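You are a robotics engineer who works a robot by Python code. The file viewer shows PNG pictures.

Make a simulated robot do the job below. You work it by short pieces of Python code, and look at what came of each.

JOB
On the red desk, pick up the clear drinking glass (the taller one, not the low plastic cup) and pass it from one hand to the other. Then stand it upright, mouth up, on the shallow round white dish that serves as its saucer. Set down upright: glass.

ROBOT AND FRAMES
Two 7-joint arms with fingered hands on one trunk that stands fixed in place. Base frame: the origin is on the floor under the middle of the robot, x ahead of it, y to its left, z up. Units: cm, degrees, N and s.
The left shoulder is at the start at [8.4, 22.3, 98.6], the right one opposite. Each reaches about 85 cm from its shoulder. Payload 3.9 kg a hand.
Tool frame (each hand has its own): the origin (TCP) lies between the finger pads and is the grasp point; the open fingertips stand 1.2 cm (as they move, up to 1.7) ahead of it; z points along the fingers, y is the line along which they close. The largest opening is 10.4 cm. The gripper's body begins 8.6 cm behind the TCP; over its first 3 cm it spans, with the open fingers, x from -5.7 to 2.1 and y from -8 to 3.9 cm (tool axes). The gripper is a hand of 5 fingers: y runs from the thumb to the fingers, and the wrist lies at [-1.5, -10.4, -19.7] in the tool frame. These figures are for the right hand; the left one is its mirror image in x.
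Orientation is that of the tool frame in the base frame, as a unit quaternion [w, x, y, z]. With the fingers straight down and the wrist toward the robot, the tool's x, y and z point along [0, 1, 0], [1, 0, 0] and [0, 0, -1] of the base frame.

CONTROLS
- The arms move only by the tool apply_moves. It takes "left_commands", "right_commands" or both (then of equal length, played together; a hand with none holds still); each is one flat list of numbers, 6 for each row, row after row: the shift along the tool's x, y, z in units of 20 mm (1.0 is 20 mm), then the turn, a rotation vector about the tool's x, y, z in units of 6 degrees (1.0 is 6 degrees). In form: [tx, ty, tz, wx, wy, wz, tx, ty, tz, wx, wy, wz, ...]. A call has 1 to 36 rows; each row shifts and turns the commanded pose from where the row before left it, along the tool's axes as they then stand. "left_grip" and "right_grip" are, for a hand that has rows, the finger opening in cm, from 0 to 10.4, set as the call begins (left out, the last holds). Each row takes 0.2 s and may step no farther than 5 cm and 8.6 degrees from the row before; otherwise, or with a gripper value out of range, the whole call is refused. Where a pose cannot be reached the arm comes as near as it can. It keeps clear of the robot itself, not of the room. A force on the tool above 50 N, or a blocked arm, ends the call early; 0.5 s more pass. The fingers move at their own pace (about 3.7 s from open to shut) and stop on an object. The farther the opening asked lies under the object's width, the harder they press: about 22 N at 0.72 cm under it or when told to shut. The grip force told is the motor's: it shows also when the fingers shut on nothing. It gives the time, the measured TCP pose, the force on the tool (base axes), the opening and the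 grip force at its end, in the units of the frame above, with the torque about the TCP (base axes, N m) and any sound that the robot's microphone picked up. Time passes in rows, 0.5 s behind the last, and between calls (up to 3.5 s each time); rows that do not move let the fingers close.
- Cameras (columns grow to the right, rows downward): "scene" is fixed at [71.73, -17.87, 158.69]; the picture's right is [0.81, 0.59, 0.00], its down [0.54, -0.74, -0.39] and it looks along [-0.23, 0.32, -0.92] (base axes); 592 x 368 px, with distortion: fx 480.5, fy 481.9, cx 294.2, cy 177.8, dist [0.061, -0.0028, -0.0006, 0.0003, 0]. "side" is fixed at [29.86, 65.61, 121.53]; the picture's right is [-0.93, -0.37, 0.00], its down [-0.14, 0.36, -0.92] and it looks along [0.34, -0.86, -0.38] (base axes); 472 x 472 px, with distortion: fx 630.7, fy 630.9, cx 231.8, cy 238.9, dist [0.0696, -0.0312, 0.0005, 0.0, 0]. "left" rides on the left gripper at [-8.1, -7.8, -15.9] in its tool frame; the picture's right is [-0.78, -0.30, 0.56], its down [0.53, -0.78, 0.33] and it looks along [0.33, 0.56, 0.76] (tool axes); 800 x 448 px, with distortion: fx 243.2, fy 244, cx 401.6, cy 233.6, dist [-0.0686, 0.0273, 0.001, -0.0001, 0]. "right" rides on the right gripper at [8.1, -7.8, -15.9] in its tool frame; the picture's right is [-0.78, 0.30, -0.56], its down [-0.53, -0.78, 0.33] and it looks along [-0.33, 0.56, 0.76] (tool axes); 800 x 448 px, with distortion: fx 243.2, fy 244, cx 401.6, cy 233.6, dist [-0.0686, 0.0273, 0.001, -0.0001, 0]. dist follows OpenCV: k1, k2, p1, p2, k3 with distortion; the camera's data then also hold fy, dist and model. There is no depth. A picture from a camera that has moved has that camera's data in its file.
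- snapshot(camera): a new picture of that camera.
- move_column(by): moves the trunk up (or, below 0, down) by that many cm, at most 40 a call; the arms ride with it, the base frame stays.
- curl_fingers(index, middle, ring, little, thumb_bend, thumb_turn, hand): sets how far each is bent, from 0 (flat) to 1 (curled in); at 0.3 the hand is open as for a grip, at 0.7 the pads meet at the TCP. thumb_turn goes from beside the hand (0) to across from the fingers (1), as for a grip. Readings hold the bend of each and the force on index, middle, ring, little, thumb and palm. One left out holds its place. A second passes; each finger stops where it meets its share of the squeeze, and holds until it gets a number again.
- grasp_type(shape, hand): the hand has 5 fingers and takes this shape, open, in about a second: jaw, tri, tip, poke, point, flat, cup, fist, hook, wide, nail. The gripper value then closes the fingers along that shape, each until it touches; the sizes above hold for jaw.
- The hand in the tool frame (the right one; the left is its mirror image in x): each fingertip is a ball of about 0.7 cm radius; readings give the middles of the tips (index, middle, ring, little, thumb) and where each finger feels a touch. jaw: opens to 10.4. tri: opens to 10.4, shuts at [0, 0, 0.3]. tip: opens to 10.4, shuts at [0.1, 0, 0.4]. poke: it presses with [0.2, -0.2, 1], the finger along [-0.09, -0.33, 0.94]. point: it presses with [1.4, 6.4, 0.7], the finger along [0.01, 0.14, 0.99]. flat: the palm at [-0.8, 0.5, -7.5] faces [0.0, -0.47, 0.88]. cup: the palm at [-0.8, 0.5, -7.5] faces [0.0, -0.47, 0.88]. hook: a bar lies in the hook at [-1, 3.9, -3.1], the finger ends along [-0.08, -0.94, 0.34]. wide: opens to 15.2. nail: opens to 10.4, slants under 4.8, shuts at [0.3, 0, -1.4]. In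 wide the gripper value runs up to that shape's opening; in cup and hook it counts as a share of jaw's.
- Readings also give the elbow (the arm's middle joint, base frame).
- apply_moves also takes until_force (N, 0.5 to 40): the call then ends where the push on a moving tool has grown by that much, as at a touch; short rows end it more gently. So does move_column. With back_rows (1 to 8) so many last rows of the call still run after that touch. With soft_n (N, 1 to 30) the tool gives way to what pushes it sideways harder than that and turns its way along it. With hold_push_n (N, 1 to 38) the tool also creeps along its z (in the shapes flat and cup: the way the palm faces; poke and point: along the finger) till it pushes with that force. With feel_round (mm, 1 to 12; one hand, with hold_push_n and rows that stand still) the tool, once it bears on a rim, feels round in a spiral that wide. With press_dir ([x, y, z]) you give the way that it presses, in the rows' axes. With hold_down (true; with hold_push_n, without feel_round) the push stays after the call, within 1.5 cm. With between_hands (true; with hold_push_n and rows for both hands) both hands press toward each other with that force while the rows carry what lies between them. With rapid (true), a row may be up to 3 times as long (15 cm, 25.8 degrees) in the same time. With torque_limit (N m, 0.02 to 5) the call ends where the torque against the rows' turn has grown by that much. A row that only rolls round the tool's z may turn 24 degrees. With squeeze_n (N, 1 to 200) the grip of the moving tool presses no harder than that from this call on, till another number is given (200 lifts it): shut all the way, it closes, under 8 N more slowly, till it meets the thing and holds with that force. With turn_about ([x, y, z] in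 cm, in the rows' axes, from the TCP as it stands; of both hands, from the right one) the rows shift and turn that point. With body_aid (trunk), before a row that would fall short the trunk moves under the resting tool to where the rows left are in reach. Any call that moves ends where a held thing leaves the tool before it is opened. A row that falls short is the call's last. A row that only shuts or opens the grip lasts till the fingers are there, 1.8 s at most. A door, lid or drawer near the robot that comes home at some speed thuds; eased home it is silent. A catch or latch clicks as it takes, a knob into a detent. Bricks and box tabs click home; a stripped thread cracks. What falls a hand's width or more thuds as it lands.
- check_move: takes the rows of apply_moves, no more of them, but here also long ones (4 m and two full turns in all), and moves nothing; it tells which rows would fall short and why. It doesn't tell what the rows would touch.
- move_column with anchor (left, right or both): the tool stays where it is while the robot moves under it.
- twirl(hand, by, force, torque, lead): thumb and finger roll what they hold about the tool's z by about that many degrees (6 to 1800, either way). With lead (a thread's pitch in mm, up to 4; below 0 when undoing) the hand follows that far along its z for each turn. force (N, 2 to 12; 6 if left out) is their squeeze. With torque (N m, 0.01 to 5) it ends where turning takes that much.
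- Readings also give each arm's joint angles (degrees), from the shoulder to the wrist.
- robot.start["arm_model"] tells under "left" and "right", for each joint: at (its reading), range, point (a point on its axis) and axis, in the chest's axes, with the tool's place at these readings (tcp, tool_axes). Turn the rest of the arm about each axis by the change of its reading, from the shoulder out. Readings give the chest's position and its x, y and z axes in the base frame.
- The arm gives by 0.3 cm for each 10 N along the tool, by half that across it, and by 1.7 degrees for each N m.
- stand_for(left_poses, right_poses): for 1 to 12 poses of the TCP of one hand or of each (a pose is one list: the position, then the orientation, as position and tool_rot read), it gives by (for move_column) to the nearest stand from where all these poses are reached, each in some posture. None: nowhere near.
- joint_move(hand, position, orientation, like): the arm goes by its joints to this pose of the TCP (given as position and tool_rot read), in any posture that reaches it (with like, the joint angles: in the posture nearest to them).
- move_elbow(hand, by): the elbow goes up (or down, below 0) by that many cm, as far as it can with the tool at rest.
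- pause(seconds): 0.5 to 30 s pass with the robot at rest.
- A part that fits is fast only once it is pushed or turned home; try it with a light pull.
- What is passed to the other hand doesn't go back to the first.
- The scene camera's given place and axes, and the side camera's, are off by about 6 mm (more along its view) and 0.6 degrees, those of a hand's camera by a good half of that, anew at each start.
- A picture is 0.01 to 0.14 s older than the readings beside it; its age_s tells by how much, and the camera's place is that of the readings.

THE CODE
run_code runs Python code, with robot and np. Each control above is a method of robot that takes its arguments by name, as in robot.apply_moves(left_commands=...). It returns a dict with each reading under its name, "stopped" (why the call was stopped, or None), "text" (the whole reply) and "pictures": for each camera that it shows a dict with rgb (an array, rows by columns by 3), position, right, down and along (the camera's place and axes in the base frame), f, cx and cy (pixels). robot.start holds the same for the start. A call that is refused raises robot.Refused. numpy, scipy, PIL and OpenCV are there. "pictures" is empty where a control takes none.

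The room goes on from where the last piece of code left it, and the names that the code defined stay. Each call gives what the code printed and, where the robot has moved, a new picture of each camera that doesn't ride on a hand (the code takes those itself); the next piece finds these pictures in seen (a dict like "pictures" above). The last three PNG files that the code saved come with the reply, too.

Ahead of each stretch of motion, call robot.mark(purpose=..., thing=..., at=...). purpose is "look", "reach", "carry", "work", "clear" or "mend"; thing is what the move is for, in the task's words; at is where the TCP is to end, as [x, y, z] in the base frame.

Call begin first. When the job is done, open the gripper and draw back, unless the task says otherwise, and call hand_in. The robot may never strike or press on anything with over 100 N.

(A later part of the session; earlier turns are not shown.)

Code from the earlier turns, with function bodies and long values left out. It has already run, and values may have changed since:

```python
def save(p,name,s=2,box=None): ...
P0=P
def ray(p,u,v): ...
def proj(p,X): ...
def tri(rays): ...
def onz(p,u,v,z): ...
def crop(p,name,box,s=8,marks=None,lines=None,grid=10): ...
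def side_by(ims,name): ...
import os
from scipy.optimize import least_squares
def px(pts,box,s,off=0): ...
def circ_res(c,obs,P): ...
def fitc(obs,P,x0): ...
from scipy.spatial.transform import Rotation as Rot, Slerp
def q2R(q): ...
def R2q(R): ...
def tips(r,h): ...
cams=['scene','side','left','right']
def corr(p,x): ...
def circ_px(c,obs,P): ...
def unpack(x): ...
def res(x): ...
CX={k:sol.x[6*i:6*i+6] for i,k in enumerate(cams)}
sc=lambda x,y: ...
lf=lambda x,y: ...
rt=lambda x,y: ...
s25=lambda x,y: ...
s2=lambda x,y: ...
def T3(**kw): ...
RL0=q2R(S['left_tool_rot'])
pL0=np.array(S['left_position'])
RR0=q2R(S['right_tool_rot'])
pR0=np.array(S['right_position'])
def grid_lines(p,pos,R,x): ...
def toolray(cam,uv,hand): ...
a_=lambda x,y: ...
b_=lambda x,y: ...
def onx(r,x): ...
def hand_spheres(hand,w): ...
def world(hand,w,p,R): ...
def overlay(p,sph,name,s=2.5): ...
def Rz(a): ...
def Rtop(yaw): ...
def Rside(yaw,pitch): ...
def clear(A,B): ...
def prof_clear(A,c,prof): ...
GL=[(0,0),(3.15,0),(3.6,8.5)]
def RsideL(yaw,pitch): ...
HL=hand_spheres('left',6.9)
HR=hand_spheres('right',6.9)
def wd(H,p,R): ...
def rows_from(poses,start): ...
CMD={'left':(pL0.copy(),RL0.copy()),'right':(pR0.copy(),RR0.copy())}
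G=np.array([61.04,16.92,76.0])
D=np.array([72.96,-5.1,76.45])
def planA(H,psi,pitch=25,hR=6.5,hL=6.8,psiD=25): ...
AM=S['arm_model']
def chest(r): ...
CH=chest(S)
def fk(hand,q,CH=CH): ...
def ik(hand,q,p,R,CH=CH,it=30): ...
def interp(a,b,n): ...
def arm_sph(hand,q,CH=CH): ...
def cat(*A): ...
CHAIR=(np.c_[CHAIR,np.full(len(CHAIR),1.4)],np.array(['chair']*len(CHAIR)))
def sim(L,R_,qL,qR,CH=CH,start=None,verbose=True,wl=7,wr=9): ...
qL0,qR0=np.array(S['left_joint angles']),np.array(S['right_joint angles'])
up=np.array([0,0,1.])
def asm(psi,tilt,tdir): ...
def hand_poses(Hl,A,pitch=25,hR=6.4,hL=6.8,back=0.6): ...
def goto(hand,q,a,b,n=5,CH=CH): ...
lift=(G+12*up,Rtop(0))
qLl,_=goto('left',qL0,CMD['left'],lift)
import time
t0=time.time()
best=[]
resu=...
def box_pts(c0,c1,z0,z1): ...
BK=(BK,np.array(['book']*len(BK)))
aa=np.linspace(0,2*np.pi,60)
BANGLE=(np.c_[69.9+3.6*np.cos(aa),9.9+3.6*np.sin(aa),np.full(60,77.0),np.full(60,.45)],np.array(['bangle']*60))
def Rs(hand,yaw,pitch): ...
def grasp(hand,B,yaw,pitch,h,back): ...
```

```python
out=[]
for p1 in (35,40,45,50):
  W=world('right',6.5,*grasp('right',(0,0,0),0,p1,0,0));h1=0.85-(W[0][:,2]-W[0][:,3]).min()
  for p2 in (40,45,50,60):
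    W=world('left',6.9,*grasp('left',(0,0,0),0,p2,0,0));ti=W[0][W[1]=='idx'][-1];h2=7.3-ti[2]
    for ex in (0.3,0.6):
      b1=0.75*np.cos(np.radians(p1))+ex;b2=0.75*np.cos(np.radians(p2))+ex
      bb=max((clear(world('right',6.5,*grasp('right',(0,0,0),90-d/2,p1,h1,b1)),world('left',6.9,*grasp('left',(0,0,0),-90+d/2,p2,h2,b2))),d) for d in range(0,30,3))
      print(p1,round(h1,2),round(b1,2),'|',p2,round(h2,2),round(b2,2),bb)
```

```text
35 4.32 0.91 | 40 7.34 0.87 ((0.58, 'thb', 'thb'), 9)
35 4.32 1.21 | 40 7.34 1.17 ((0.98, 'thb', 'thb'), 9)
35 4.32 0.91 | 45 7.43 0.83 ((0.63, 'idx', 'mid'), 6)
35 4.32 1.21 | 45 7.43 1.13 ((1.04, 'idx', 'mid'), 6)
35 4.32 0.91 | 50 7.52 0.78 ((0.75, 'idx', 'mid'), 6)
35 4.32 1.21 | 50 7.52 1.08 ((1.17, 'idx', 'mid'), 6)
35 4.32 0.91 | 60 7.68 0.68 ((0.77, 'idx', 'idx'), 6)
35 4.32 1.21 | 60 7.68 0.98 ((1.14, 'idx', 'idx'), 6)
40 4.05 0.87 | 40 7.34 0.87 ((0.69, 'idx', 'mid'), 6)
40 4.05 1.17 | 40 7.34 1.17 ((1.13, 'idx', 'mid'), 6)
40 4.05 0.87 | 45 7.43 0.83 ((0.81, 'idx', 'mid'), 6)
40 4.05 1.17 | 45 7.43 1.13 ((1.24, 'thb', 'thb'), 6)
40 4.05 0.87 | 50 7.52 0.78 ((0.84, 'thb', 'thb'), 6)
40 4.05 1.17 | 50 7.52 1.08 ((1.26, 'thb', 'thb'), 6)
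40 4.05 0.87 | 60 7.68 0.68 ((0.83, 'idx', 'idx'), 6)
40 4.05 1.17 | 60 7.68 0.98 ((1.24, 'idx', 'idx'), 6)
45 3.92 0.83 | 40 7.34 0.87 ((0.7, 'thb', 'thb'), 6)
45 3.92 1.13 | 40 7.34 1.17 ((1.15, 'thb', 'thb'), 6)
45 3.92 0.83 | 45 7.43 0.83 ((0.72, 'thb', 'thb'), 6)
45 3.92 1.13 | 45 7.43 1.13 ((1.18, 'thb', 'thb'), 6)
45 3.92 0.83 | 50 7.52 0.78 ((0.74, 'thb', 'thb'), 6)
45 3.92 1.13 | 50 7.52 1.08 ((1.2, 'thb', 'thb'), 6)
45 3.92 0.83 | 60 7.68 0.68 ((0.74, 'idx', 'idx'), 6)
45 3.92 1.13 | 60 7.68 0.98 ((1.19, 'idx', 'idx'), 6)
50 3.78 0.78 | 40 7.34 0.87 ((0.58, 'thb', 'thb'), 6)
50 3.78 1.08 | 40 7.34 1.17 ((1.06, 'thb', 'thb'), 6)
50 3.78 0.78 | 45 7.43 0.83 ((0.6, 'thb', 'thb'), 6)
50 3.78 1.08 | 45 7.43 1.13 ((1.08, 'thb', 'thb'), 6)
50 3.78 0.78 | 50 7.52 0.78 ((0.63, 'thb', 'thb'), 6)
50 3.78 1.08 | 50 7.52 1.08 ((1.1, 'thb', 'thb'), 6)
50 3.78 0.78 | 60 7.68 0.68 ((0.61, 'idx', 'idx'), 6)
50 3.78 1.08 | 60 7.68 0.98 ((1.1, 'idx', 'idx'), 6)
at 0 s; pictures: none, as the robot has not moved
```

```python
from math import comb
def path(start,ctrl,R1,n,rot_span=(0,1),ease=True):
    p0,R0=start;C=np.array([p0]+[np.array(c,float) for c in ctrl]);m=len(C)-1
    tt=np.linspace(0,1,400);B=np.array([comb(m,i)*tt**i*(1-tt)**(m-i) for i in range(m+1)]).T@C
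    s=np.r_[0,np.cumsum(np.linalg.norm(np.diff(B,axis=0),axis=1))];s=s/s[-1] if s[-1]>1e-9 else tt
    sl=Slerp([0,1],Rot.from_matrix([R0,R1]));out=[]
    for t in np.linspace(0,1,n+1)[1:]:
        e=0.25*t+0.75*(3*t*t-2*t**3) if ease else t
        u=np.clip((e-rot_span[0])/(rot_span[1]-rot_span[0]),0,1)
        out.append((np.array([np.interp(e,s,B[:,k]) for k in range(3)]),sl(u).as_matrix()))
    return out
def steps(rows):
    r=np.array(rows).reshape(-1,6);return round(2*np.linalg.norm(r[:,:3],axis=1).max(),2),round(6*np.linalg.norm(r[:,3:],axis=1).max(),2)
def show(r,hands=('left','right')):
    print('stopped',r['stopped'],'t',r['time_s'])
    for h in hands:
        print(h,{k:r[h+'_'+k] for k in ('position','ft_force','torque','width','finger_force','finger forces','fingertips','joint angles','elbow')})
        print('  err',np.array(r[h+'_position'])-CMD[h][0],np.degrees(Rot.from_matrix(q2R(r[h+'_tool_rot'])@CMD[h][1].T).as_rotvec()))
    print('chest',r['chest position'])
def go(left=None,right=None,**kw):
    global last
    a={}
    for h,pp in (('left',left),('right',right)):
        if pp is not None:a[h+'_commands']=rows_from(pp,CMD[h])
    r=robot.apply_moves(**a,**kw);last=r
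    for h,pp in (('left',left),('right',right)):
        if pp is not None:
            CMD[h]=(np.array(pp[-1][0]),pp[-1][1]) if r['stopped'] is None else (np.array(r[h+'_position']),q2R(r[h+'_tool_rot']))
    return r
gR=grasp('right',G,57,40,4.0,1.0);zR=gR[1][:,2]
preR=(gR[0]-7*zR,gR[1])
p1=path(CMD['right'],[preR[0]-9*zR,preR[0]],gR[1],12,(0,0.95))
p2=path(preR,[gR[0]],gR[1],7)
HB=np.array([61.5,6,83.0])
hR=grasp('right',HB,87,40,4.0,1.0);hL=grasp('left',HB,-87,47,7.45,0.95);zL=hL[1][:,2];preL=(hL[0]-7*zL,hL[1])
p3=path(gR,[gR[0]+5*up,gR[0]+7*up+[0,-3,0],hR[0]],hR[1],14,(0.15,1))
l3=path(CMD['left'],[preL[0]-4*zL,preL[0]],hL[1],14)
l4=path(preL,[hL[0]],hL[1],7)
print(steps(rows_from(p1,CMD['right'])),steps(rows_from(p3,gR)),steps(rows_from(l3,CMD['left'])),preR[0],preL[0])
print(robot.check_move(right_commands=rows_from(p1+p2+p3,CMD['right']),left_commands=rows_from([CMD['left']]*19+l3,CMD['left']))['text'])
dL=grasp('left',D,-87,47,7.45,0.95);outR=(np.array([55,-13,96.]),hR[1])
Lw=[CMD['left'],CMD['left'],preL,hL,hL,hL,(dL[0]+5*up,dL[1]),dL,(dL[0]-14*zL,dL[1])]
Rw=[preR,gR,hR,hR,(hR[0]-7*hR[1][:,2],hR[1]),outR,outR,outR,outR]
print(robot.check_move(right_commands=rows_from(Rw,CMD['right']),left_commands=rows_from(Lw,CMD['left']))['text'][:300])
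_=sim(Lw,Rw,qL0,qR0)
for pp in p1[-3:]+p2:
    W=world('right',9.8,*pp);print(pp[0],prof_clear(W,G,GL),clear(W,BANGLE),clear(W,world('left',10.4,*CMD['left'])))
```

```text
(np.float64(3.17), np.float64(7.1)) (np.float64(1.47), np.float64(3.45)) (np.float64(1.4), np.float64(4.2)) [57.57 11.58 84.5 ] [61.2  11.72 95.57]
every row is in reach
left fingertips at the last pose, as now bent (base frame): [[66.9, 11.4, 95.9], [66.9, 12.5, 94.6], [66.9, 14.1, 93.8], [66.5, 16.4, 94.1], [55.2, 11.3, 95.5]]
right fingertips at the last pose, as now bent (base frame): [[67.2, 5.4, 87.4], [67.2, 4.3, 86.0], [67.2, 2.9, 85.0], [66.9, 0.5, 85.0], [55.5, 5.5, 87.0]]
every row is in reach
left fingertips at the last pose, as now bent (base frame): [[78.1, 5.0, 94.4], [78.2, 6.2, 93.2], [78.2, 7.7, 92.3], [77.8, 10.1, 92.7], [66.4, 4.9, 94.1]]
right fingertips at the last pose, as now bent (base frame): [[60.7, -12.6, 96.4], [60.8, -13.7, 95.0], [60.7, -15.1, 93.
[  93.   40.  -34.  107.   58. -115.   41.] [34. 43. 95.] [  87.    9.  -76.  106. -163.   90.  -45.] [ 40. -26.  89.] 0.0 0.0 (8.14, 'cam', 'cam') (5.78, 'j6', 'chair')
[  93.   40.  -34.  107.   58. -115.   41.] [34. 43. 95.] [  88.    3.  -84.   92. -164.   80.  -39.] [ 40. -22.  89.] 0.0 0.0 (9.79, 'cam', 'cam') (5.59, 'j6', 'chair')
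[ 75.  28. -21. 102.  59. -88.  59.] [35. 37. 86.] [  98.   32.  -81.  101. -127.   45.  -79.] [ 37. -38.  95.] 0.0 0.0 (11.91, 'wrist', 'cam') (6.97, 'j6', 'chair')
[ 70.  24. -26. 103.  52. -83.  62.] [34. 35. 82.] [  98.   32.  -81.  101. -127.   45.  -79.] [ 37. -38.  95.] 0.0 0.0 (10.06, 'cam', 'cam') (9.55, 'upper', 'chair')
[ 70.  24. -26. 103.  52. -83.  62.] [34. 35. 82.] [ 103.   40.  -79.  103. -115.   45.  -87.] [ 35. -42.  98.] 0.0 0.0 (10.56, 'cam', 'cam') (9.55, 'upper', 'chair')
[ 70.  24. -26. 103.  52. -83.  62.] [34. 35. 82.] [ 106.   63.  -74.  116.  -95.   47. -102.] [ 25. -51.  99.] 0.0 0.0 (15.07, 'wrist', 'thb') (9.55, 'upper', 'chair')
[ 83.   5. -35.  67.  44. -68.  53.] [39. 24. 88.] [ 106.   63.  -74.  116.  -95.   47. -102.] [ 25. -51.  99.] 0.0 0.0 (14.68, 'cam', 'idx') (5.47, 'upper', 'chair')
[ 77.   5. -36.  67.  43. -63.  52.] [38. 24. 85.] [ 106.   63.  -74.  116.  -95.   47. -102.] [ 25. -51.  99.] 0.0 0.0 (12.04, 'cam', 'idx') (4.18, 'upper', 'chair')
[ 85.  15. -29.  71.  53. -76.  48.] [39. 30. 90.] [ 106.   63.  -74.  116.  -95.   47. -102.] [ 25. -51.  99.] 0.0 0.0 (13.61, 'cam', 'idx') (4.81, 'upper', 'chair')
[56.47  9.74 86.14] {'idx': 5.42, 'mid': 6.06, 'rng': 7.39, 'lit': 9.41, 'thb': 5.8, 'palm': 11.69, 'wrist': 15.2, 'j6': 26.01, 'cam': 21.75} (8.72, 'mid', 'bangle') (8.51, 'cam', 'cam')
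[57.16 10.93 85.12] {'idx': 4.22, 'mid': 4.97, 'rng': 6.25, 'lit': 8.19, 'thb': 4.47, 'palm': 10.07, 'wrist': 13.56, 'j6': 24.44, 'cam': 20.33} (7.17, 'rng', 'bangle') (9.18, 'cam', 'cam')
[57.57 11.58 84.5 ] {'idx': 3.59, 'mid': 4.39, 'rng': 5.64, 'lit': 7.53, 'thb': 3.89, 'palm': 9.09, 'wrist': 12.62, 'j6': 23.54, 'cam': 19.44} (6.3, 'rng', 'bangle') (9.47, 'cam', 'cam')
[57.8  11.93 84.15] {'idx': 3.3, 'mid': 4.1, 'rng': 5.33, 'lit': 7.18, 'thb': 3.61, 'palm': 8.56, 'wrist': 12.12, 'j6': 23.06, 'cam': 18.95} (5.83, 'rng', 'bangle') (9.66, 'cam', 'cam')
[58.22 12.57 83.51] {'idx': 2.84, 'mid': 3.58, 'rng': 4.76, 'lit': 6.55, 'thb': 3.12, 'palm': 7.58, 'wrist': 11.18, 'j6': 22.16, 'cam': 18.06} (4.97, 'rng', 'bangle') (9.87, 'cam', 'thb')
[58.75 13.39 82.69] {'idx': 2.32, 'mid': 2.98, 'rng': 4.08, 'lit': 5.76, 'thb': 2.56, 'palm': 6.33, 'wrist': 10.0, 'j6': 21.02, 'cam': 16.93} (3.92, 'rng', 'bangle') (8.97, 'cam', 'thb')
[59.32 14.27 81.81] {'idx': 1.87, 'mid': 2.42, 'rng': 3.41, 'lit': 4.95, 'thb': 1.99, 'palm': 5.01, 'wrist': 8.76, 'j6': 19.82, 'cam': 15.73} (2.86, 'rng', 'bangle') (8.05, 'cam', 'thb')
[59.85 15.09 80.99] {'idx': 1.48, 'mid': 2.01, 'rng': 2.86, 'lit': 4.24, 'thb': 1.47, 'palm': 3.79, 'wrist': 7.62, 'j6': 18.71, 'cam': 14.64} (1.98, 'rng', 'bangle') (7.22, 'cam', 'thb')
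[60.27 15.73 80.35] {'idx': 1.17, 'mid': 1.78, 'rng': 2.5, 'lit': 3.71, 'thb': 1.11, 'palm': 2.86, 'wrist': 6.75, 'j6': 17.85, 'cam': 13.79} (1.39, 'rng', 'bangle') (6.62, 'cam', 'thb')
[60.5  16.08 80.  ] {'idx': 1.0, 'mid': 1.69, 'rng': 2.33, 'lit': 3.44, 'thb': 0.93, 'palm': 2.37, 'wrist': 6.29, 'j6': 17.39, 'cam': 13.34} (1.14, 'rng', 'bangle') (6.32, 'cam', 'thb')
at 0 s; pictures: scene, side
```

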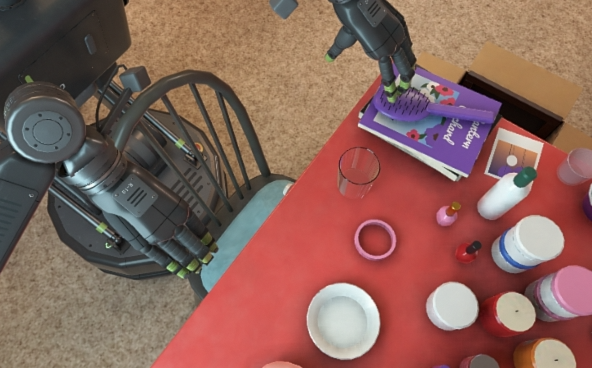

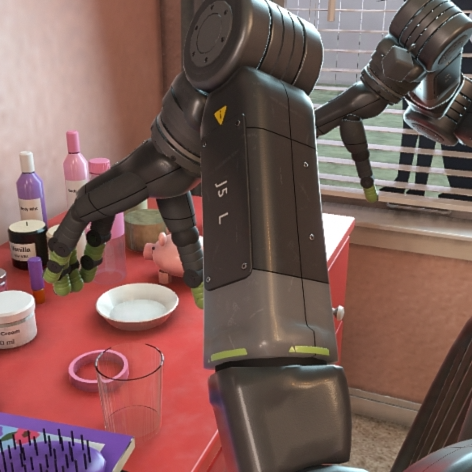

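```python
def swivel(hand,q,pose,CH=CH):
    out=[];rg=np.array(AM[hand]['range'])
    for sgn in (1,-1):
        qq=q.copy();prev=None
        for k in range(9):
            pc,Rc,pts,axs=fk(hand,qq,CH);J=np.vstack([np.cross(axs,pc-pts).T/30,axs.T]);n=np.linalg.svd(J)[2][-1]
            n=n*sgn if prev is None else n*np.sign(n@prev);prev=n
            if k>0 or sgn==1:out.append((pts[3].round().tolist(),clear(cat(arm_sph(hand,qq,CH),world(hand,9,*pose)),CHAIR)[0]))
            q2=qq+n*12
            if (q2<rg[:,0]-1).any() or (q2>rg[:,1]+1).any():break
            qq,e=ik(hand,q2,*pose,CH)
    return sorted(out,key=lambda o:o[0][2])
q=qR0
for i,pp in enumerate(p1+p2+p3):
    q,e=ik('right',q,*pp)
    if i%3==2 or i==18:print(i,pp[0],q.round(),swivel('right',q,pp)[:9:2])
q,e=goto('left',qL0,CMD['left'],hL);print(swivel('left',q,hL)[:10:2])
q,e=goto('left',q,hL,dL);print(swivel('left',q,dL)[:10:2])
```

```text
2 [49.12 -6.73 95.07] [ 109.   31.  -62.  120. -114.  106.  -93.] [([38.0, -36.0, 99.0], 16.98), ([36.0, -39.0, 104.0], 16.98), ([34.0, -40.0, 109.0], 16.98), ([31.0, -40.0, 115.0], 16.98), ([28.0, -38.0, 120.0], 16.98)]
5 [52.23  0.89 91.59] [ 101.   24.  -67.  119. -131.  100.  -72.] [([39.0, -29.0, 89.0], 13.68), ([39.0, -32.0, 94.0], 16.85), ([39.0, -35.0, 100.0], 16.85), ([37.0, -36.0, 107.0], 16.85), ([35.0, -35.0, 113.0], 16.85)]
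8 [55.56  8.04 87.41] [  92.   15.  -73.  113. -152.   94.  -52.] [([38.0, -26.0, 86.0], 8.87), ([40.0, -29.0, 92.0], 8.87), ([40.0, -30.0, 98.0], 8.87), ([40.0, -29.0, 105.0], 8.87), ([38.0, -28.0, 112.0], 8.87)]
11 [57.57 11.58 84.5 ] [  87.    9.  -77.  106. -162.   89.  -44.] [([40.0, -26.0, 89.0], 5.78), ([41.0, -27.0, 96.0], 5.78), ([41.0, -26.0, 102.0], 5.78), ([39.0, -24.0, 109.0], 5.78), ([37.0, -20.0, 115.0], 5.78)]
14 [58.75 13.39 82.69] [  87.    7.  -79.  101. -164.   86.  -43.] [([40.0, -24.0, 89.0], 5.59), ([41.0, -25.0, 95.0], 5.59), ([41.0, -24.0, 102.0], 5.59), ([40.0, -21.0, 108.0], 5.59), ([37.0, -17.0, 113.0], 5.59)]
17 [60.27 15.73 80.35] [  88.    3.  -84.   93. -164.   81.  -40.] [([40.0, -22.0, 89.0], 5.87), ([41.0, -22.0, 96.0], 5.87), ([41.0, -21.0, 102.0], 5.87), ([40.0, -18.0, 108.0], 5.87), ([37.0, -13.0, 113.0], 5.87)]
18 [60.5  16.08 80.  ] [  88.    3.  -84.   92. -164.   80.  -39.] [([40.0, -22.0, 89.0], 5.98), ([41.0, -22.0, 96.0], 5.98), ([41.0, -20.0, 102.0], 5.98), ([39.0, -17.0, 108.0], 5.98), ([37.0, -13.0, 112.0], 5.98)]
20 [60.5  16.02 81.16] [  89.    3.  -83.   93. -163.   81.  -40.] [([40.0, -22.0, 90.0], 6.4), ([41.0, -22.0, 96.0], 6.4), ([41.0, -20.0, 103.0], 6.4), ([39.0, -17.0, 108.0], 6.4), ([36.0, -13.0, 113.0], 6.4)]
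23 [60.54 14.76 84.35] [  92.    7.  -81.   97. -157.   77.  -46.] [([40.0, -24.0, 88.0], 8.8), ([41.0, -25.0, 95.0], 8.8), ([41.0, -24.0, 101.0], 8.8), ([40.0, -22.0, 108.0], 8.8), ([38.0, -19.0, 113.0], 8.8)]
26 [60.82 11.   86.42] [  94.   18.  -78.  101. -148.   66.  -57.] [([35.0, -22.0, 79.0], 5.7), ([37.0, -27.0, 84.0], 10.81), ([39.0, -30.0, 90.0], 12.45), ([40.0, -31.0, 96.0], 12.45), ([40.0, -31.0, 102.0], 12.45)]
29 [61.21  7.13 86.95] [  95.   27.  -77.  102. -136.   53.  -71.] [([32.0, -19.0, 76.0], 0.31), ([34.0, -25.0, 78.0], 7.3), ([36.0, -30.0, 83.0], 12.45), ([37.0, -33.0, 88.0], 15.9), ([38.0, -35.0, 94.0], 16.97)]
32 [61.45  5.   87.  ] [  96.   31.  -78.  101. -127.   46.  -81.] [([33.0, -22.0, 76.0], 3.22), ([34.0, -28.0, 79.0], 10.05), ([36.0, -32.0, 83.0], 14.35), ([37.0, -36.0, 89.0], 17.33), ([37.0, -38.0, 94.0], 19.1)]
[([34.0, 23.0, 78.0], -0.34), ([34.0, 26.0, 79.0], 2.35), ([34.0, 29.0, 80.0], 4.9), ([34.0, 32.0, 81.0], 7.31), ([34.0, 35.0, 83.0], 9.67)]
[([37.0, 18.0, 82.0], -0.73), ([37.0, 20.0, 83.0], 0.81), ([35.0, 11.0, 83.0], -4.18), ([38.0, 24.0, 85.0], 4.2), ([39.0, 28.0, 88.0], 7.64)]
at 0 s; pictures: none, as the robot has not moved
```

```python
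robot.mark(purpose='reach',thing='clear drinking glass',at=[round(float(v),1) for v in gR[0]])
r=go(right=p1,right_grip=9.8);show(r)
def snap(c):return corr(robot.snapshot(camera=c)['pictures'][c],CX[c])
def circ(c,rad,A=np.eye(3),n=48):
    a=np.linspace(0,2*np.pi,n+1);return np.array(c)+np.c_[rad*np.cos(a),rad*np.sin(a),0*a]@A.T
def glass_view(p,B,A=np.eye(3),name='t.png',size=760,pad=1.5,extra=None):
    U=np.vstack([proj(p,circ(B,3.14,A,24)),proj(p,circ(B+8.5*A[:,2],3.5,A,24))])
    c=(U.min(0)+U.max(0))/2;h=int((U.max(0)-U.min(0)).max()/2*pad)+2
    box=(int(c[0])-h,int(c[1])-h,int(c[0])+h,int(c[1])+h);s=max(1,int(size/(2*h)))
    if extra is not None:U=np.vstack([U,proj(p,extra)])
    print(name,box,s);return crop(p,name,box,s,marks=U,grid=20)
P1={c:snap(c) for c in cams}
side_by([glass_view(P1[c],G,name='t.png') for c in ('right','left')],'ab.png')
save(P1['right'],'right.png',1.6)
```

```text
stopped None t 3.0
left {'position': [54.94, 24.13, 97.68], 'ft_force': [0.4, 0.5, -0.2], 'torque': [0.01, 0.01, -0.03], 'width': 10.38, 'finger_force': 0.1, 'finger forces': [0.0, 0.1, 0.0, 0.0, 0.1, 0.1], 'fingertips': [[-0.55, 5.85, 0.28], [1.05, 5.96, 0.44], [2.85, 6.0, 0.03], [4.23, 5.75, -1.82], [0.0, -5.89, 0.2]], 'joint angles': [93.3, 40.1, -34.0, 107.0, 58.6, -115.6, 41.5], 'elbow': [34.01, 42.47, 94.76]}
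  err [-0.01  0.19 -0.09] [-0.08  0.08  0.  ]
right {'position': [57.66, 11.74, 84.57], 'ft_force': [-0.1, 0.6, 0.0], 'torque': [0.0, 0.02, -0.01], 'width': 9.59, 'finger_force': 0.0, 'finger forces': [0.0, 0.1, 0.0, 0.0, 0.0, 0.0], 'fingertips': [[0.57, 5.58, 0.4], [-1.04, 5.58, 0.41], [-2.82, 5.59, -0.02], [-4.29, 5.42, -1.77], [-0.01, -5.64, 0.18]], 'joint angles': [97.2, 10.8, -86.2, 106.8, -155.5, 86.2, -34.2], 'elbow': [40.65, -26.4, 94.21]}
  err [0.09 0.16 0.07] [-0.04 -0.12  0.03]
chest [4.79, 0.2, 99.53]
t.png (268, 210, 418, 360) 5
t.png (447, 183, 549, 285) 7
at 3 s; pictures: scene, side, t.png, ab.png, right.png
```

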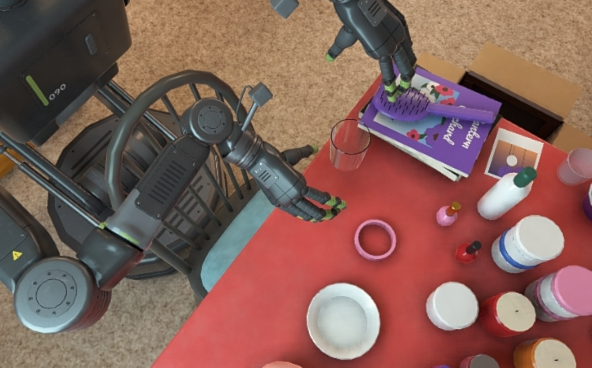

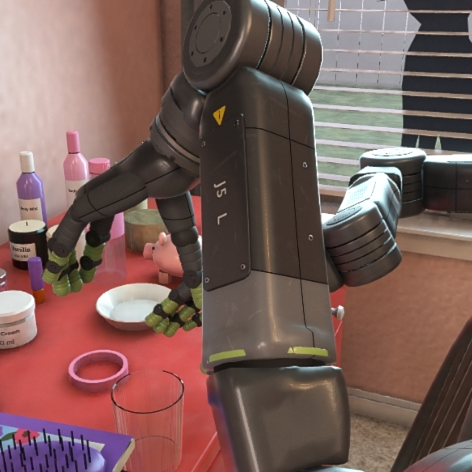

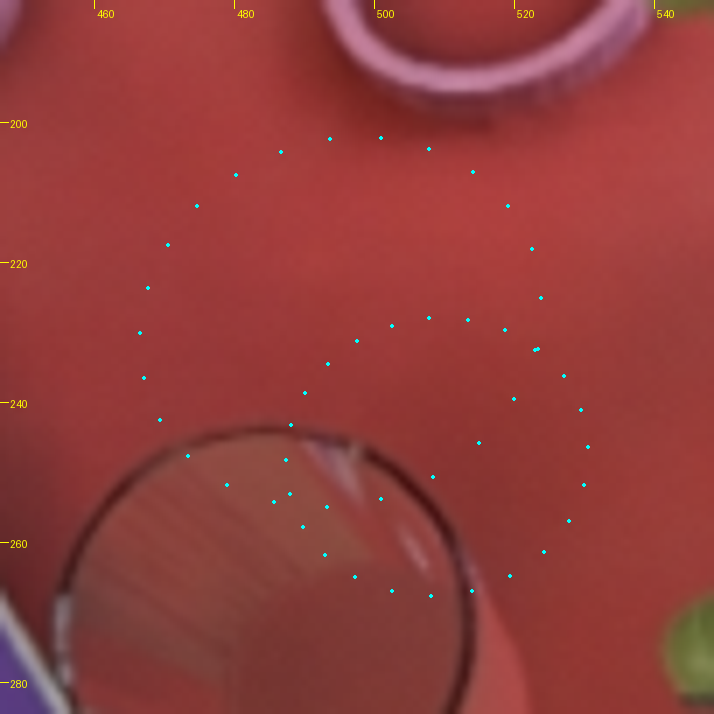

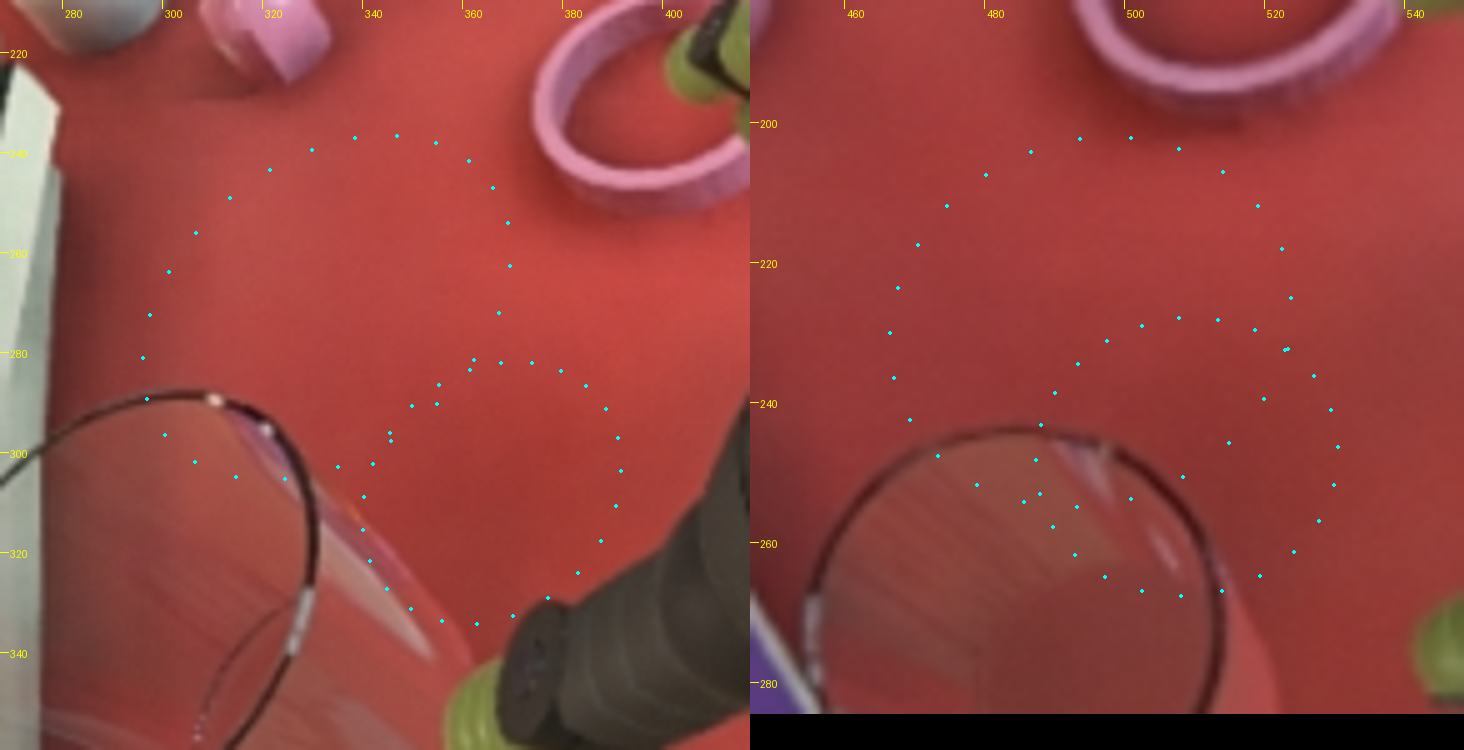

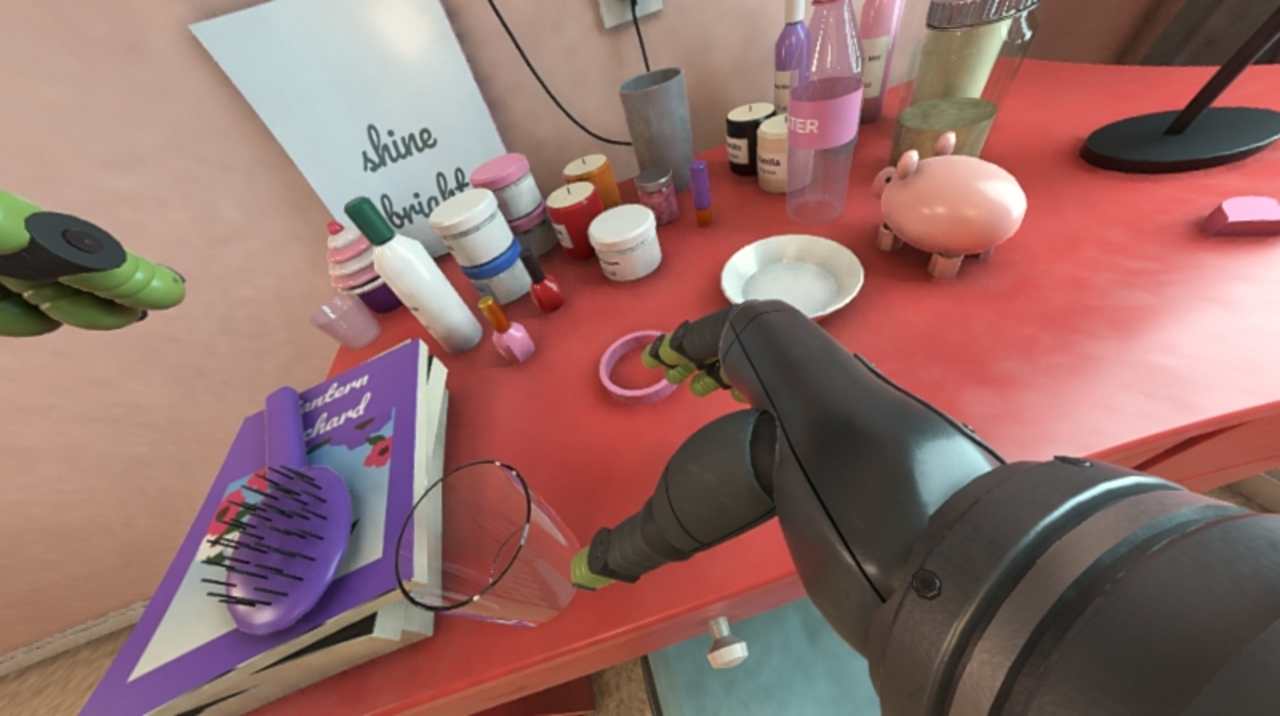

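```python
print(r['text'])
P1={c:snap(c) for c in cams}
a=crop(P1['scene'],'a.png',(310,105,390,185),10)
b=crop(P1['side'],'b.png',(100,357,200,472),7)
c=crop(P1['left'],'c.png',(445,230,535,320),9)
d=crop(P1['right'],'d.png',(235,275,375,405),6)
df=np.abs(P1['scene']['rgb'].astype(int)-P0['scene']['rgb'].astype(int)).clip(0,60)*4
save(df.astype(np.uint8),'diff.png',2)
side_by([a,b],'ab.png');side_by([c,d],'cd.png')
```

```text
time_s: 3.0
left_position: [54.94, 24.13, 97.68]
left_tool_rot: [0.0, 0.707, 0.707, -0.002]
left_ft_force: [0.4, 0.5, -0.2]
left_torque: [0.01, 0.01, -0.03]
left_width: 10.38
left_finger_force: 0.1
left_shape: jaw
left_bend: [0.3, 0.3, 0.3, 0.3, 0.3, 0.97]
left_finger forces: [0.0, 0.1, 0.0, 0.0, 0.1, 0.1]
left_fingertips: [[-0.55, 5.85, 0.28], [1.05, 5.96, 0.44], [2.85, 6.0, 0.03], [4.23, 5.75, -1.82], [0.0, -5.89, 0.2]]
left_joint angles: [93.3, 40.1, -34.0, 107.0, 58.6, -115.6, 41.5]
left_elbow: [34.01, 42.47, 94.76]
right_position: [57.66, 11.74, 84.57]
right_tool_rot: [-0.201, 0.796, 0.433, 0.372]
right_ft_force: [-0.1, 0.6, 0.0]
right_torque: [0.0, 0.02, -0.01]
right_width: 9.59
right_finger_force: 0.0
right_shape: jaw
right_bend: [0.32, 0.32, 0.32, 0.33, 0.34, 0.97]
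right_finger forces: [0.0, 0.1, 0.0, 0.0, 0.0, 0.0]
right_fingertips: [[0.57, 5.58, 0.4], [-1.04, 5.58, 0.41], [-2.82, 5.59, -0.02], [-4.29, 5.42, -1.77], [-0.01, -5.64, 0.18]]
right_joint angles: [97.2, 10.8, -86.2, 106.8, -155.5, 86.2, -34.2]
right_elbow: [40.65, -26.4, 94.21]
right joints allow a turn about the tool's z of: [240.0, -20.0]
trunk travel left (down, up): [-11.9, 27.2]
chest position: [4.79, 0.2, 99.53]
chest axes: [[0.9649, -0.0003, -0.2627], [0.0, 1.0, -0.0012], [0.2627, 0.0012, 0.9649]]
at 3 s; pictures: diff.png, ab.png, cd.png
```

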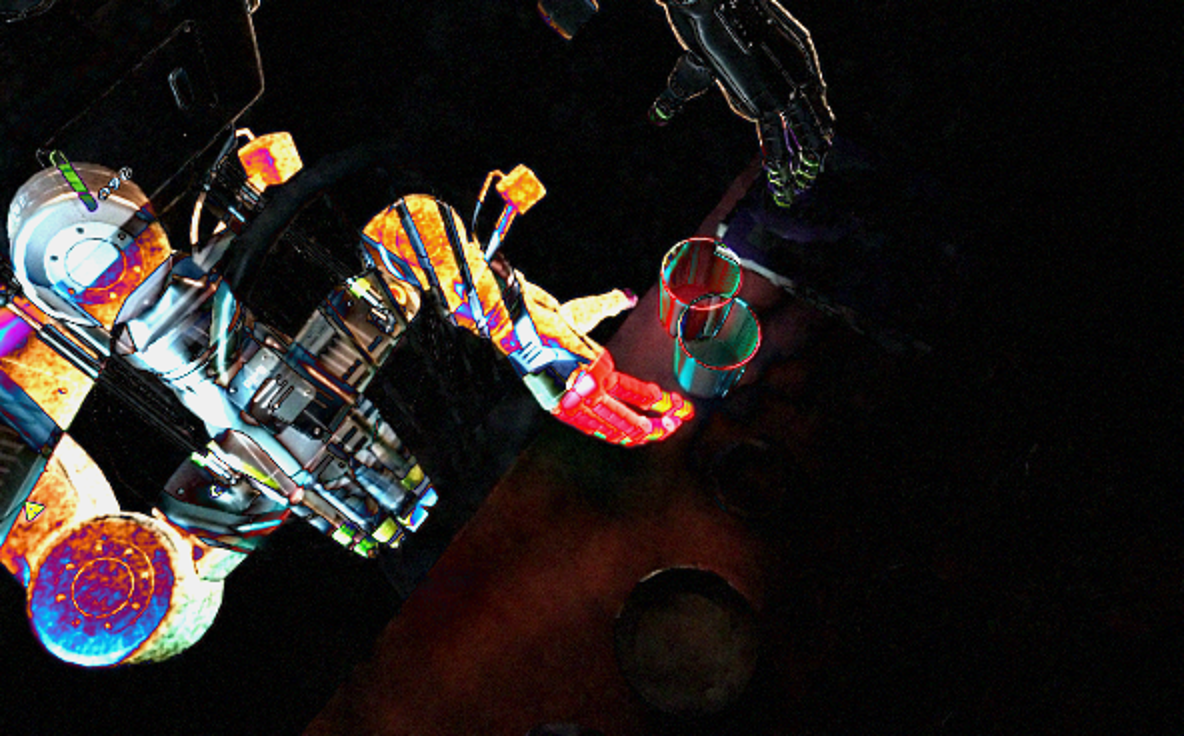

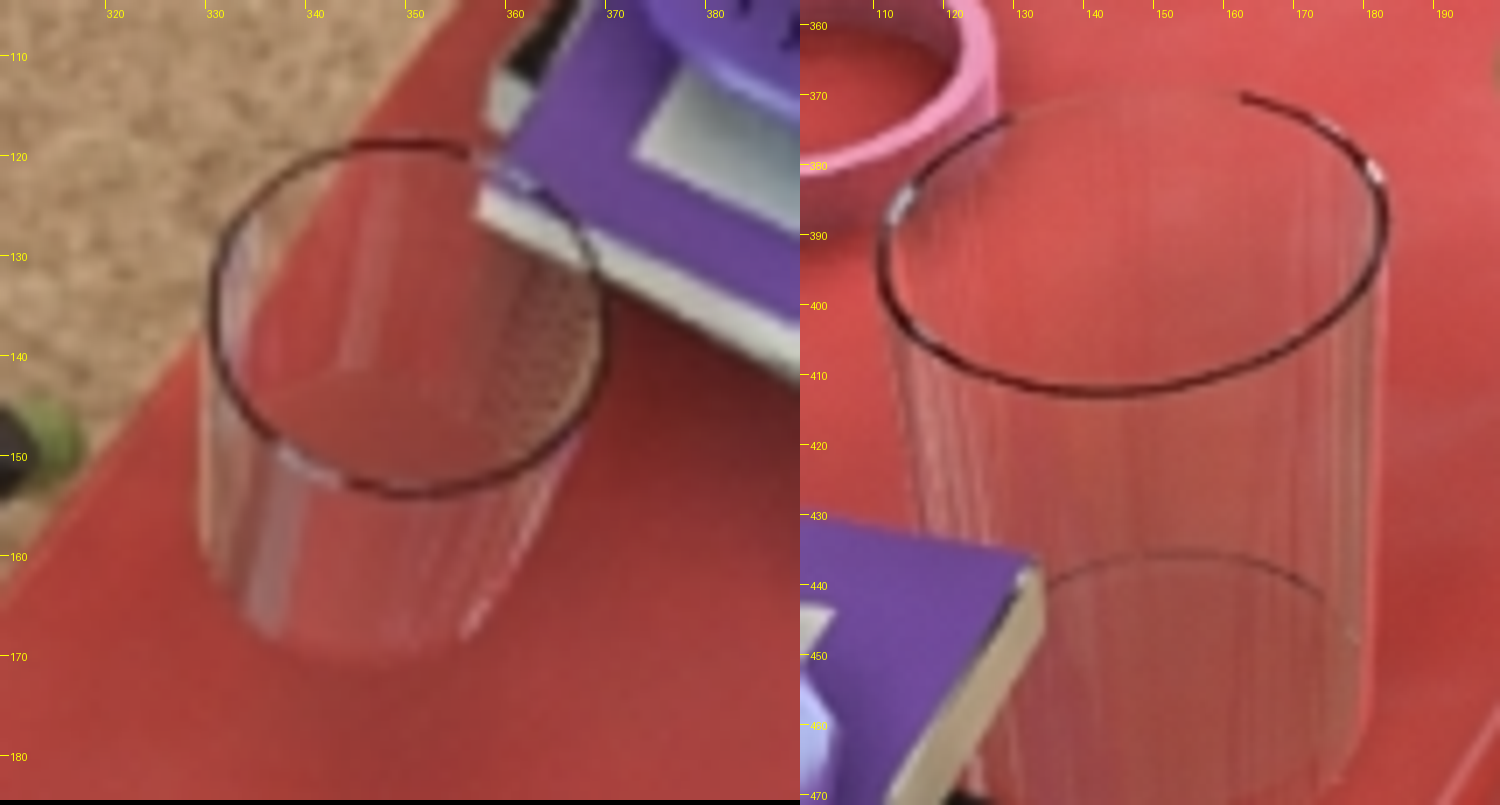

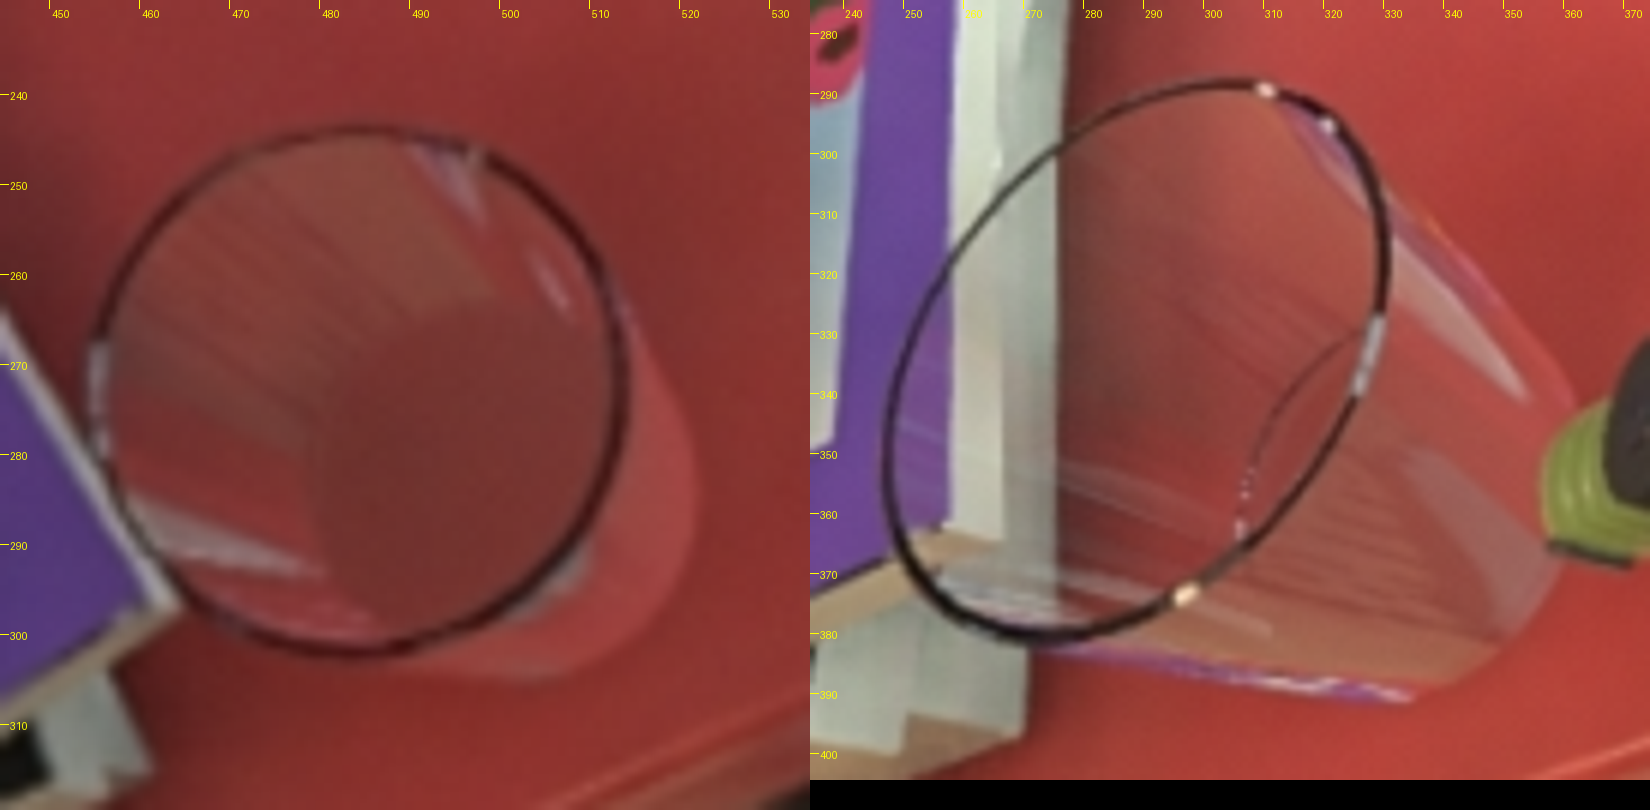

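```python
rim1={'scene':px([(400,143),(300,166),(232,232),(213,310),(232,395),(275,443),(350,484),(420,494),(520,470),(585,410),(606,330),(575,230),(465,153)],(310,105),10),
'side':px([(1010,119),(930,173),(882,265),(915,335),(1000,378),(1110,392),(1250,365),(1345,300),(1384,220),(1350,145),(1245,97)],(100,357),7,800),
'left':px([(360,129),(240,160),(140,250),(98,385),(125,510),(220,618),(350,654),(490,612),(585,520),(620,390),(590,260),(510,172)],(445,230),9),
'right':px([(1230,83),(1110,115),(1000,200),(920,320),(887,470),(915,580),(1040,637),(1150,611),(1270,522),(1345,410),(1384,260),(1360,155)],(235,275),6,810)}
f=least_squares(lambda c:circ_px(c,rim1,P1),[57,20,84.5,3.5]);print(f.x,np.sqrt(np.mean(f.fun**2)))
for k in cams:
    ff=least_squares(lambda c:circ_px([c[0],c[1],84.5,c[2]],{k:rim1[k]},P1),[57,20,3.5]);print(k,ff.x)
G=np.array([f.x[0],f.x[1],76.0])
qR=np.array(r['right_joint angles']);CH1=chest(r)
for yaw in (57,65,72,80,87,95):
    gp=grasp('right',G,yaw,40,4.0,1.0);q,e=goto('right',qR,CMD['right'],gp,8);W=world('right',9.8,*gp)
    print(yaw,gp[0],q.round(),round(e,3),fk('right',q)[2][[3,5]].round().tolist(),clear(W,BK),clear(W,BANGLE),clear(cat(W,arm_sph('right',q)),CHAIR),clear(W,cat(world('left',10.4,*CMD['left']),arm_sph('left',qL0))))
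```

```text
[56.69 20.82 84.6   3.5 ] 0.6277269478467095
scene [56.73 20.77  3.51]
side [56.75 20.72  3.49]
left [56.83 20.75  3.51]
right [56.7  20.94  3.52]
57 [56.15 19.98 80.  ] [  93.   -4.  -91.   93. -161.   85.  -30.] 0.0 [[40.0, -18.0, 92.0], [39.0, 12.0, 92.0]] (3.94, 'thb', 'book') (6.62, 'rng', 'bangle') (2.88, 'j6', 'chair') (3.92, 'cam', 'thb')
65 [56.27 19.91 80.  ] [  93.    1.  -91.   95. -160.   77.  -35.] 0.0 [[40.0, -21.0, 92.0], [40.0, 10.0, 92.0]] (4.51, 'thb', 'book') (6.28, 'rng', 'bangle') (3.48, 'j6', 'chair') (5.06, 'cam', 'thb')
72 [56.38 19.87 80.  ] [  93.    4.  -90.   96. -158.   68.  -40.] 0.0 [[41.0, -22.0, 92.0], [41.0, 8.0, 92.0]] (4.99, 'thb', 'book') (5.93, 'lit', 'bangle') (4.95, 'j6', 'chair') (6.07, 'cam', 'thb')
80 [56.52 19.84 80.  ] [  94.    7.  -90.   95. -154.   58.  -47.] 0.0 [[41.0, -24.0, 92.0], [43.0, 6.0, 92.0]] (5.36, 'idx', 'book') (5.43, 'lit', 'bangle') (7.13, 'j6', 'chair') (7.2, 'cam', 'thb')
87 [56.64 19.82 80.  ] [  95.    9.  -91.   94. -149.   49.  -55.] 0.0 [[41.0, -26.0, 93.0], [45.0, 4.0, 92.0]] (4.7, 'idx', 'book') (5.16, 'lit', 'bangle') (9.32, 'j6', 'chair') (8.15, 'cam', 'thb')
95 [56.78 19.82 80.  ] [  97.   11.  -93.   90. -141.   39.  -65.] 0.0 [[41.0, -26.0, 94.0], [48.0, 3.0, 92.0]] (3.93, 'idx', 'book') (4.95, 'lit', 'bangle') (12.14, 'j6', 'chair') (9.17, 'cam', 'thb')
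at 3 s; pictures: none, as the robot has not moved
```

```python
G=np.array([56.73,20.82,76.0])
gR=grasp('right',G,85,40,4.0,0.85);zR=gR[1][:,2]
p2=path(CMD['right'],[gR[0]-5*zR,gR[0]],gR[1],10,(0,0.7))
rows=rows_from(p2,CMD['right']);print(steps(rows))
cl=[min(prof_clear(world('right',9.6,*pp),G,GL).values()) for pp in p2];print(cl)
ck=robot.check_move(right_commands=rows)['text'];print(ck)
if min(cl)>0.6 and ck.startswith('every'):
    robot.mark(purpose='reach',thing='clear drinking glass',at=[round(float(v),1) for v in gR[0]])
    r=go(right=p2);show(r,['right'])
    P2={c:snap(c) for c in cams}
    side_by([glass_view(P2[c],G,name='t.png',pad=1.9) for c in ('right','left')],'ab.png')
    side_by([glass_view(P2[c],G,name='t.png',pad=1.9) for c in ('scene','side')],'cd.png')
    os.remove('t.png')
```

```text
(np.float64(1.32), np.float64(5.44))
[2.48, 2.33, 2.17, 2.06, 1.97, 1.89, 1.58, 1.19, 0.93, 0.79]
every row is in reach
right fingertips at the last pose, as now bent (base frame): [[62.2, 20.2, 80.3], [62.1, 19.1, 79.0], [62.0, 17.7, 78.0], [61.7, 15.4, 78.0], [50.9, 20.6, 80.0]]
stopped None t 6.0
right {'position': [56.66, 19.99, 80.02], 'ft_force': [0.3, 0.5, -0.1], 'torque': [-0.01, 0.03, -0.03], 'width': 9.59, 'finger_force': 0.1, 'finger forces': [0.1, 0.0, 0.0, 0.0, 0.0, 0.0], 'fingertips': [[0.57, 5.58, 0.4], [-1.04, 5.58, 0.41], [-2.82, 5.59, -0.02], [-4.29, 5.42, -1.77], [-0.01, -5.64, 0.18]], 'joint angles': [94.0, 8.8, -89.5, 94.8, -151.5, 52.6, -53.1], 'elbow': [40.71, -25.22, 92.15]}
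  err [0.   0.02 0.02] [ 0.15 -0.14  0.11]
chest [4.8, 0.22, 99.52]
t.png (252, 145, 496, 389) 3
t.png (423, 210, 553, 340) 5
t.png (297, 93, 401, 197) 7
t.png (38, 318, 254, 534) 3
at 6 s; pictures: scene, side, ab.png, cd.png
```

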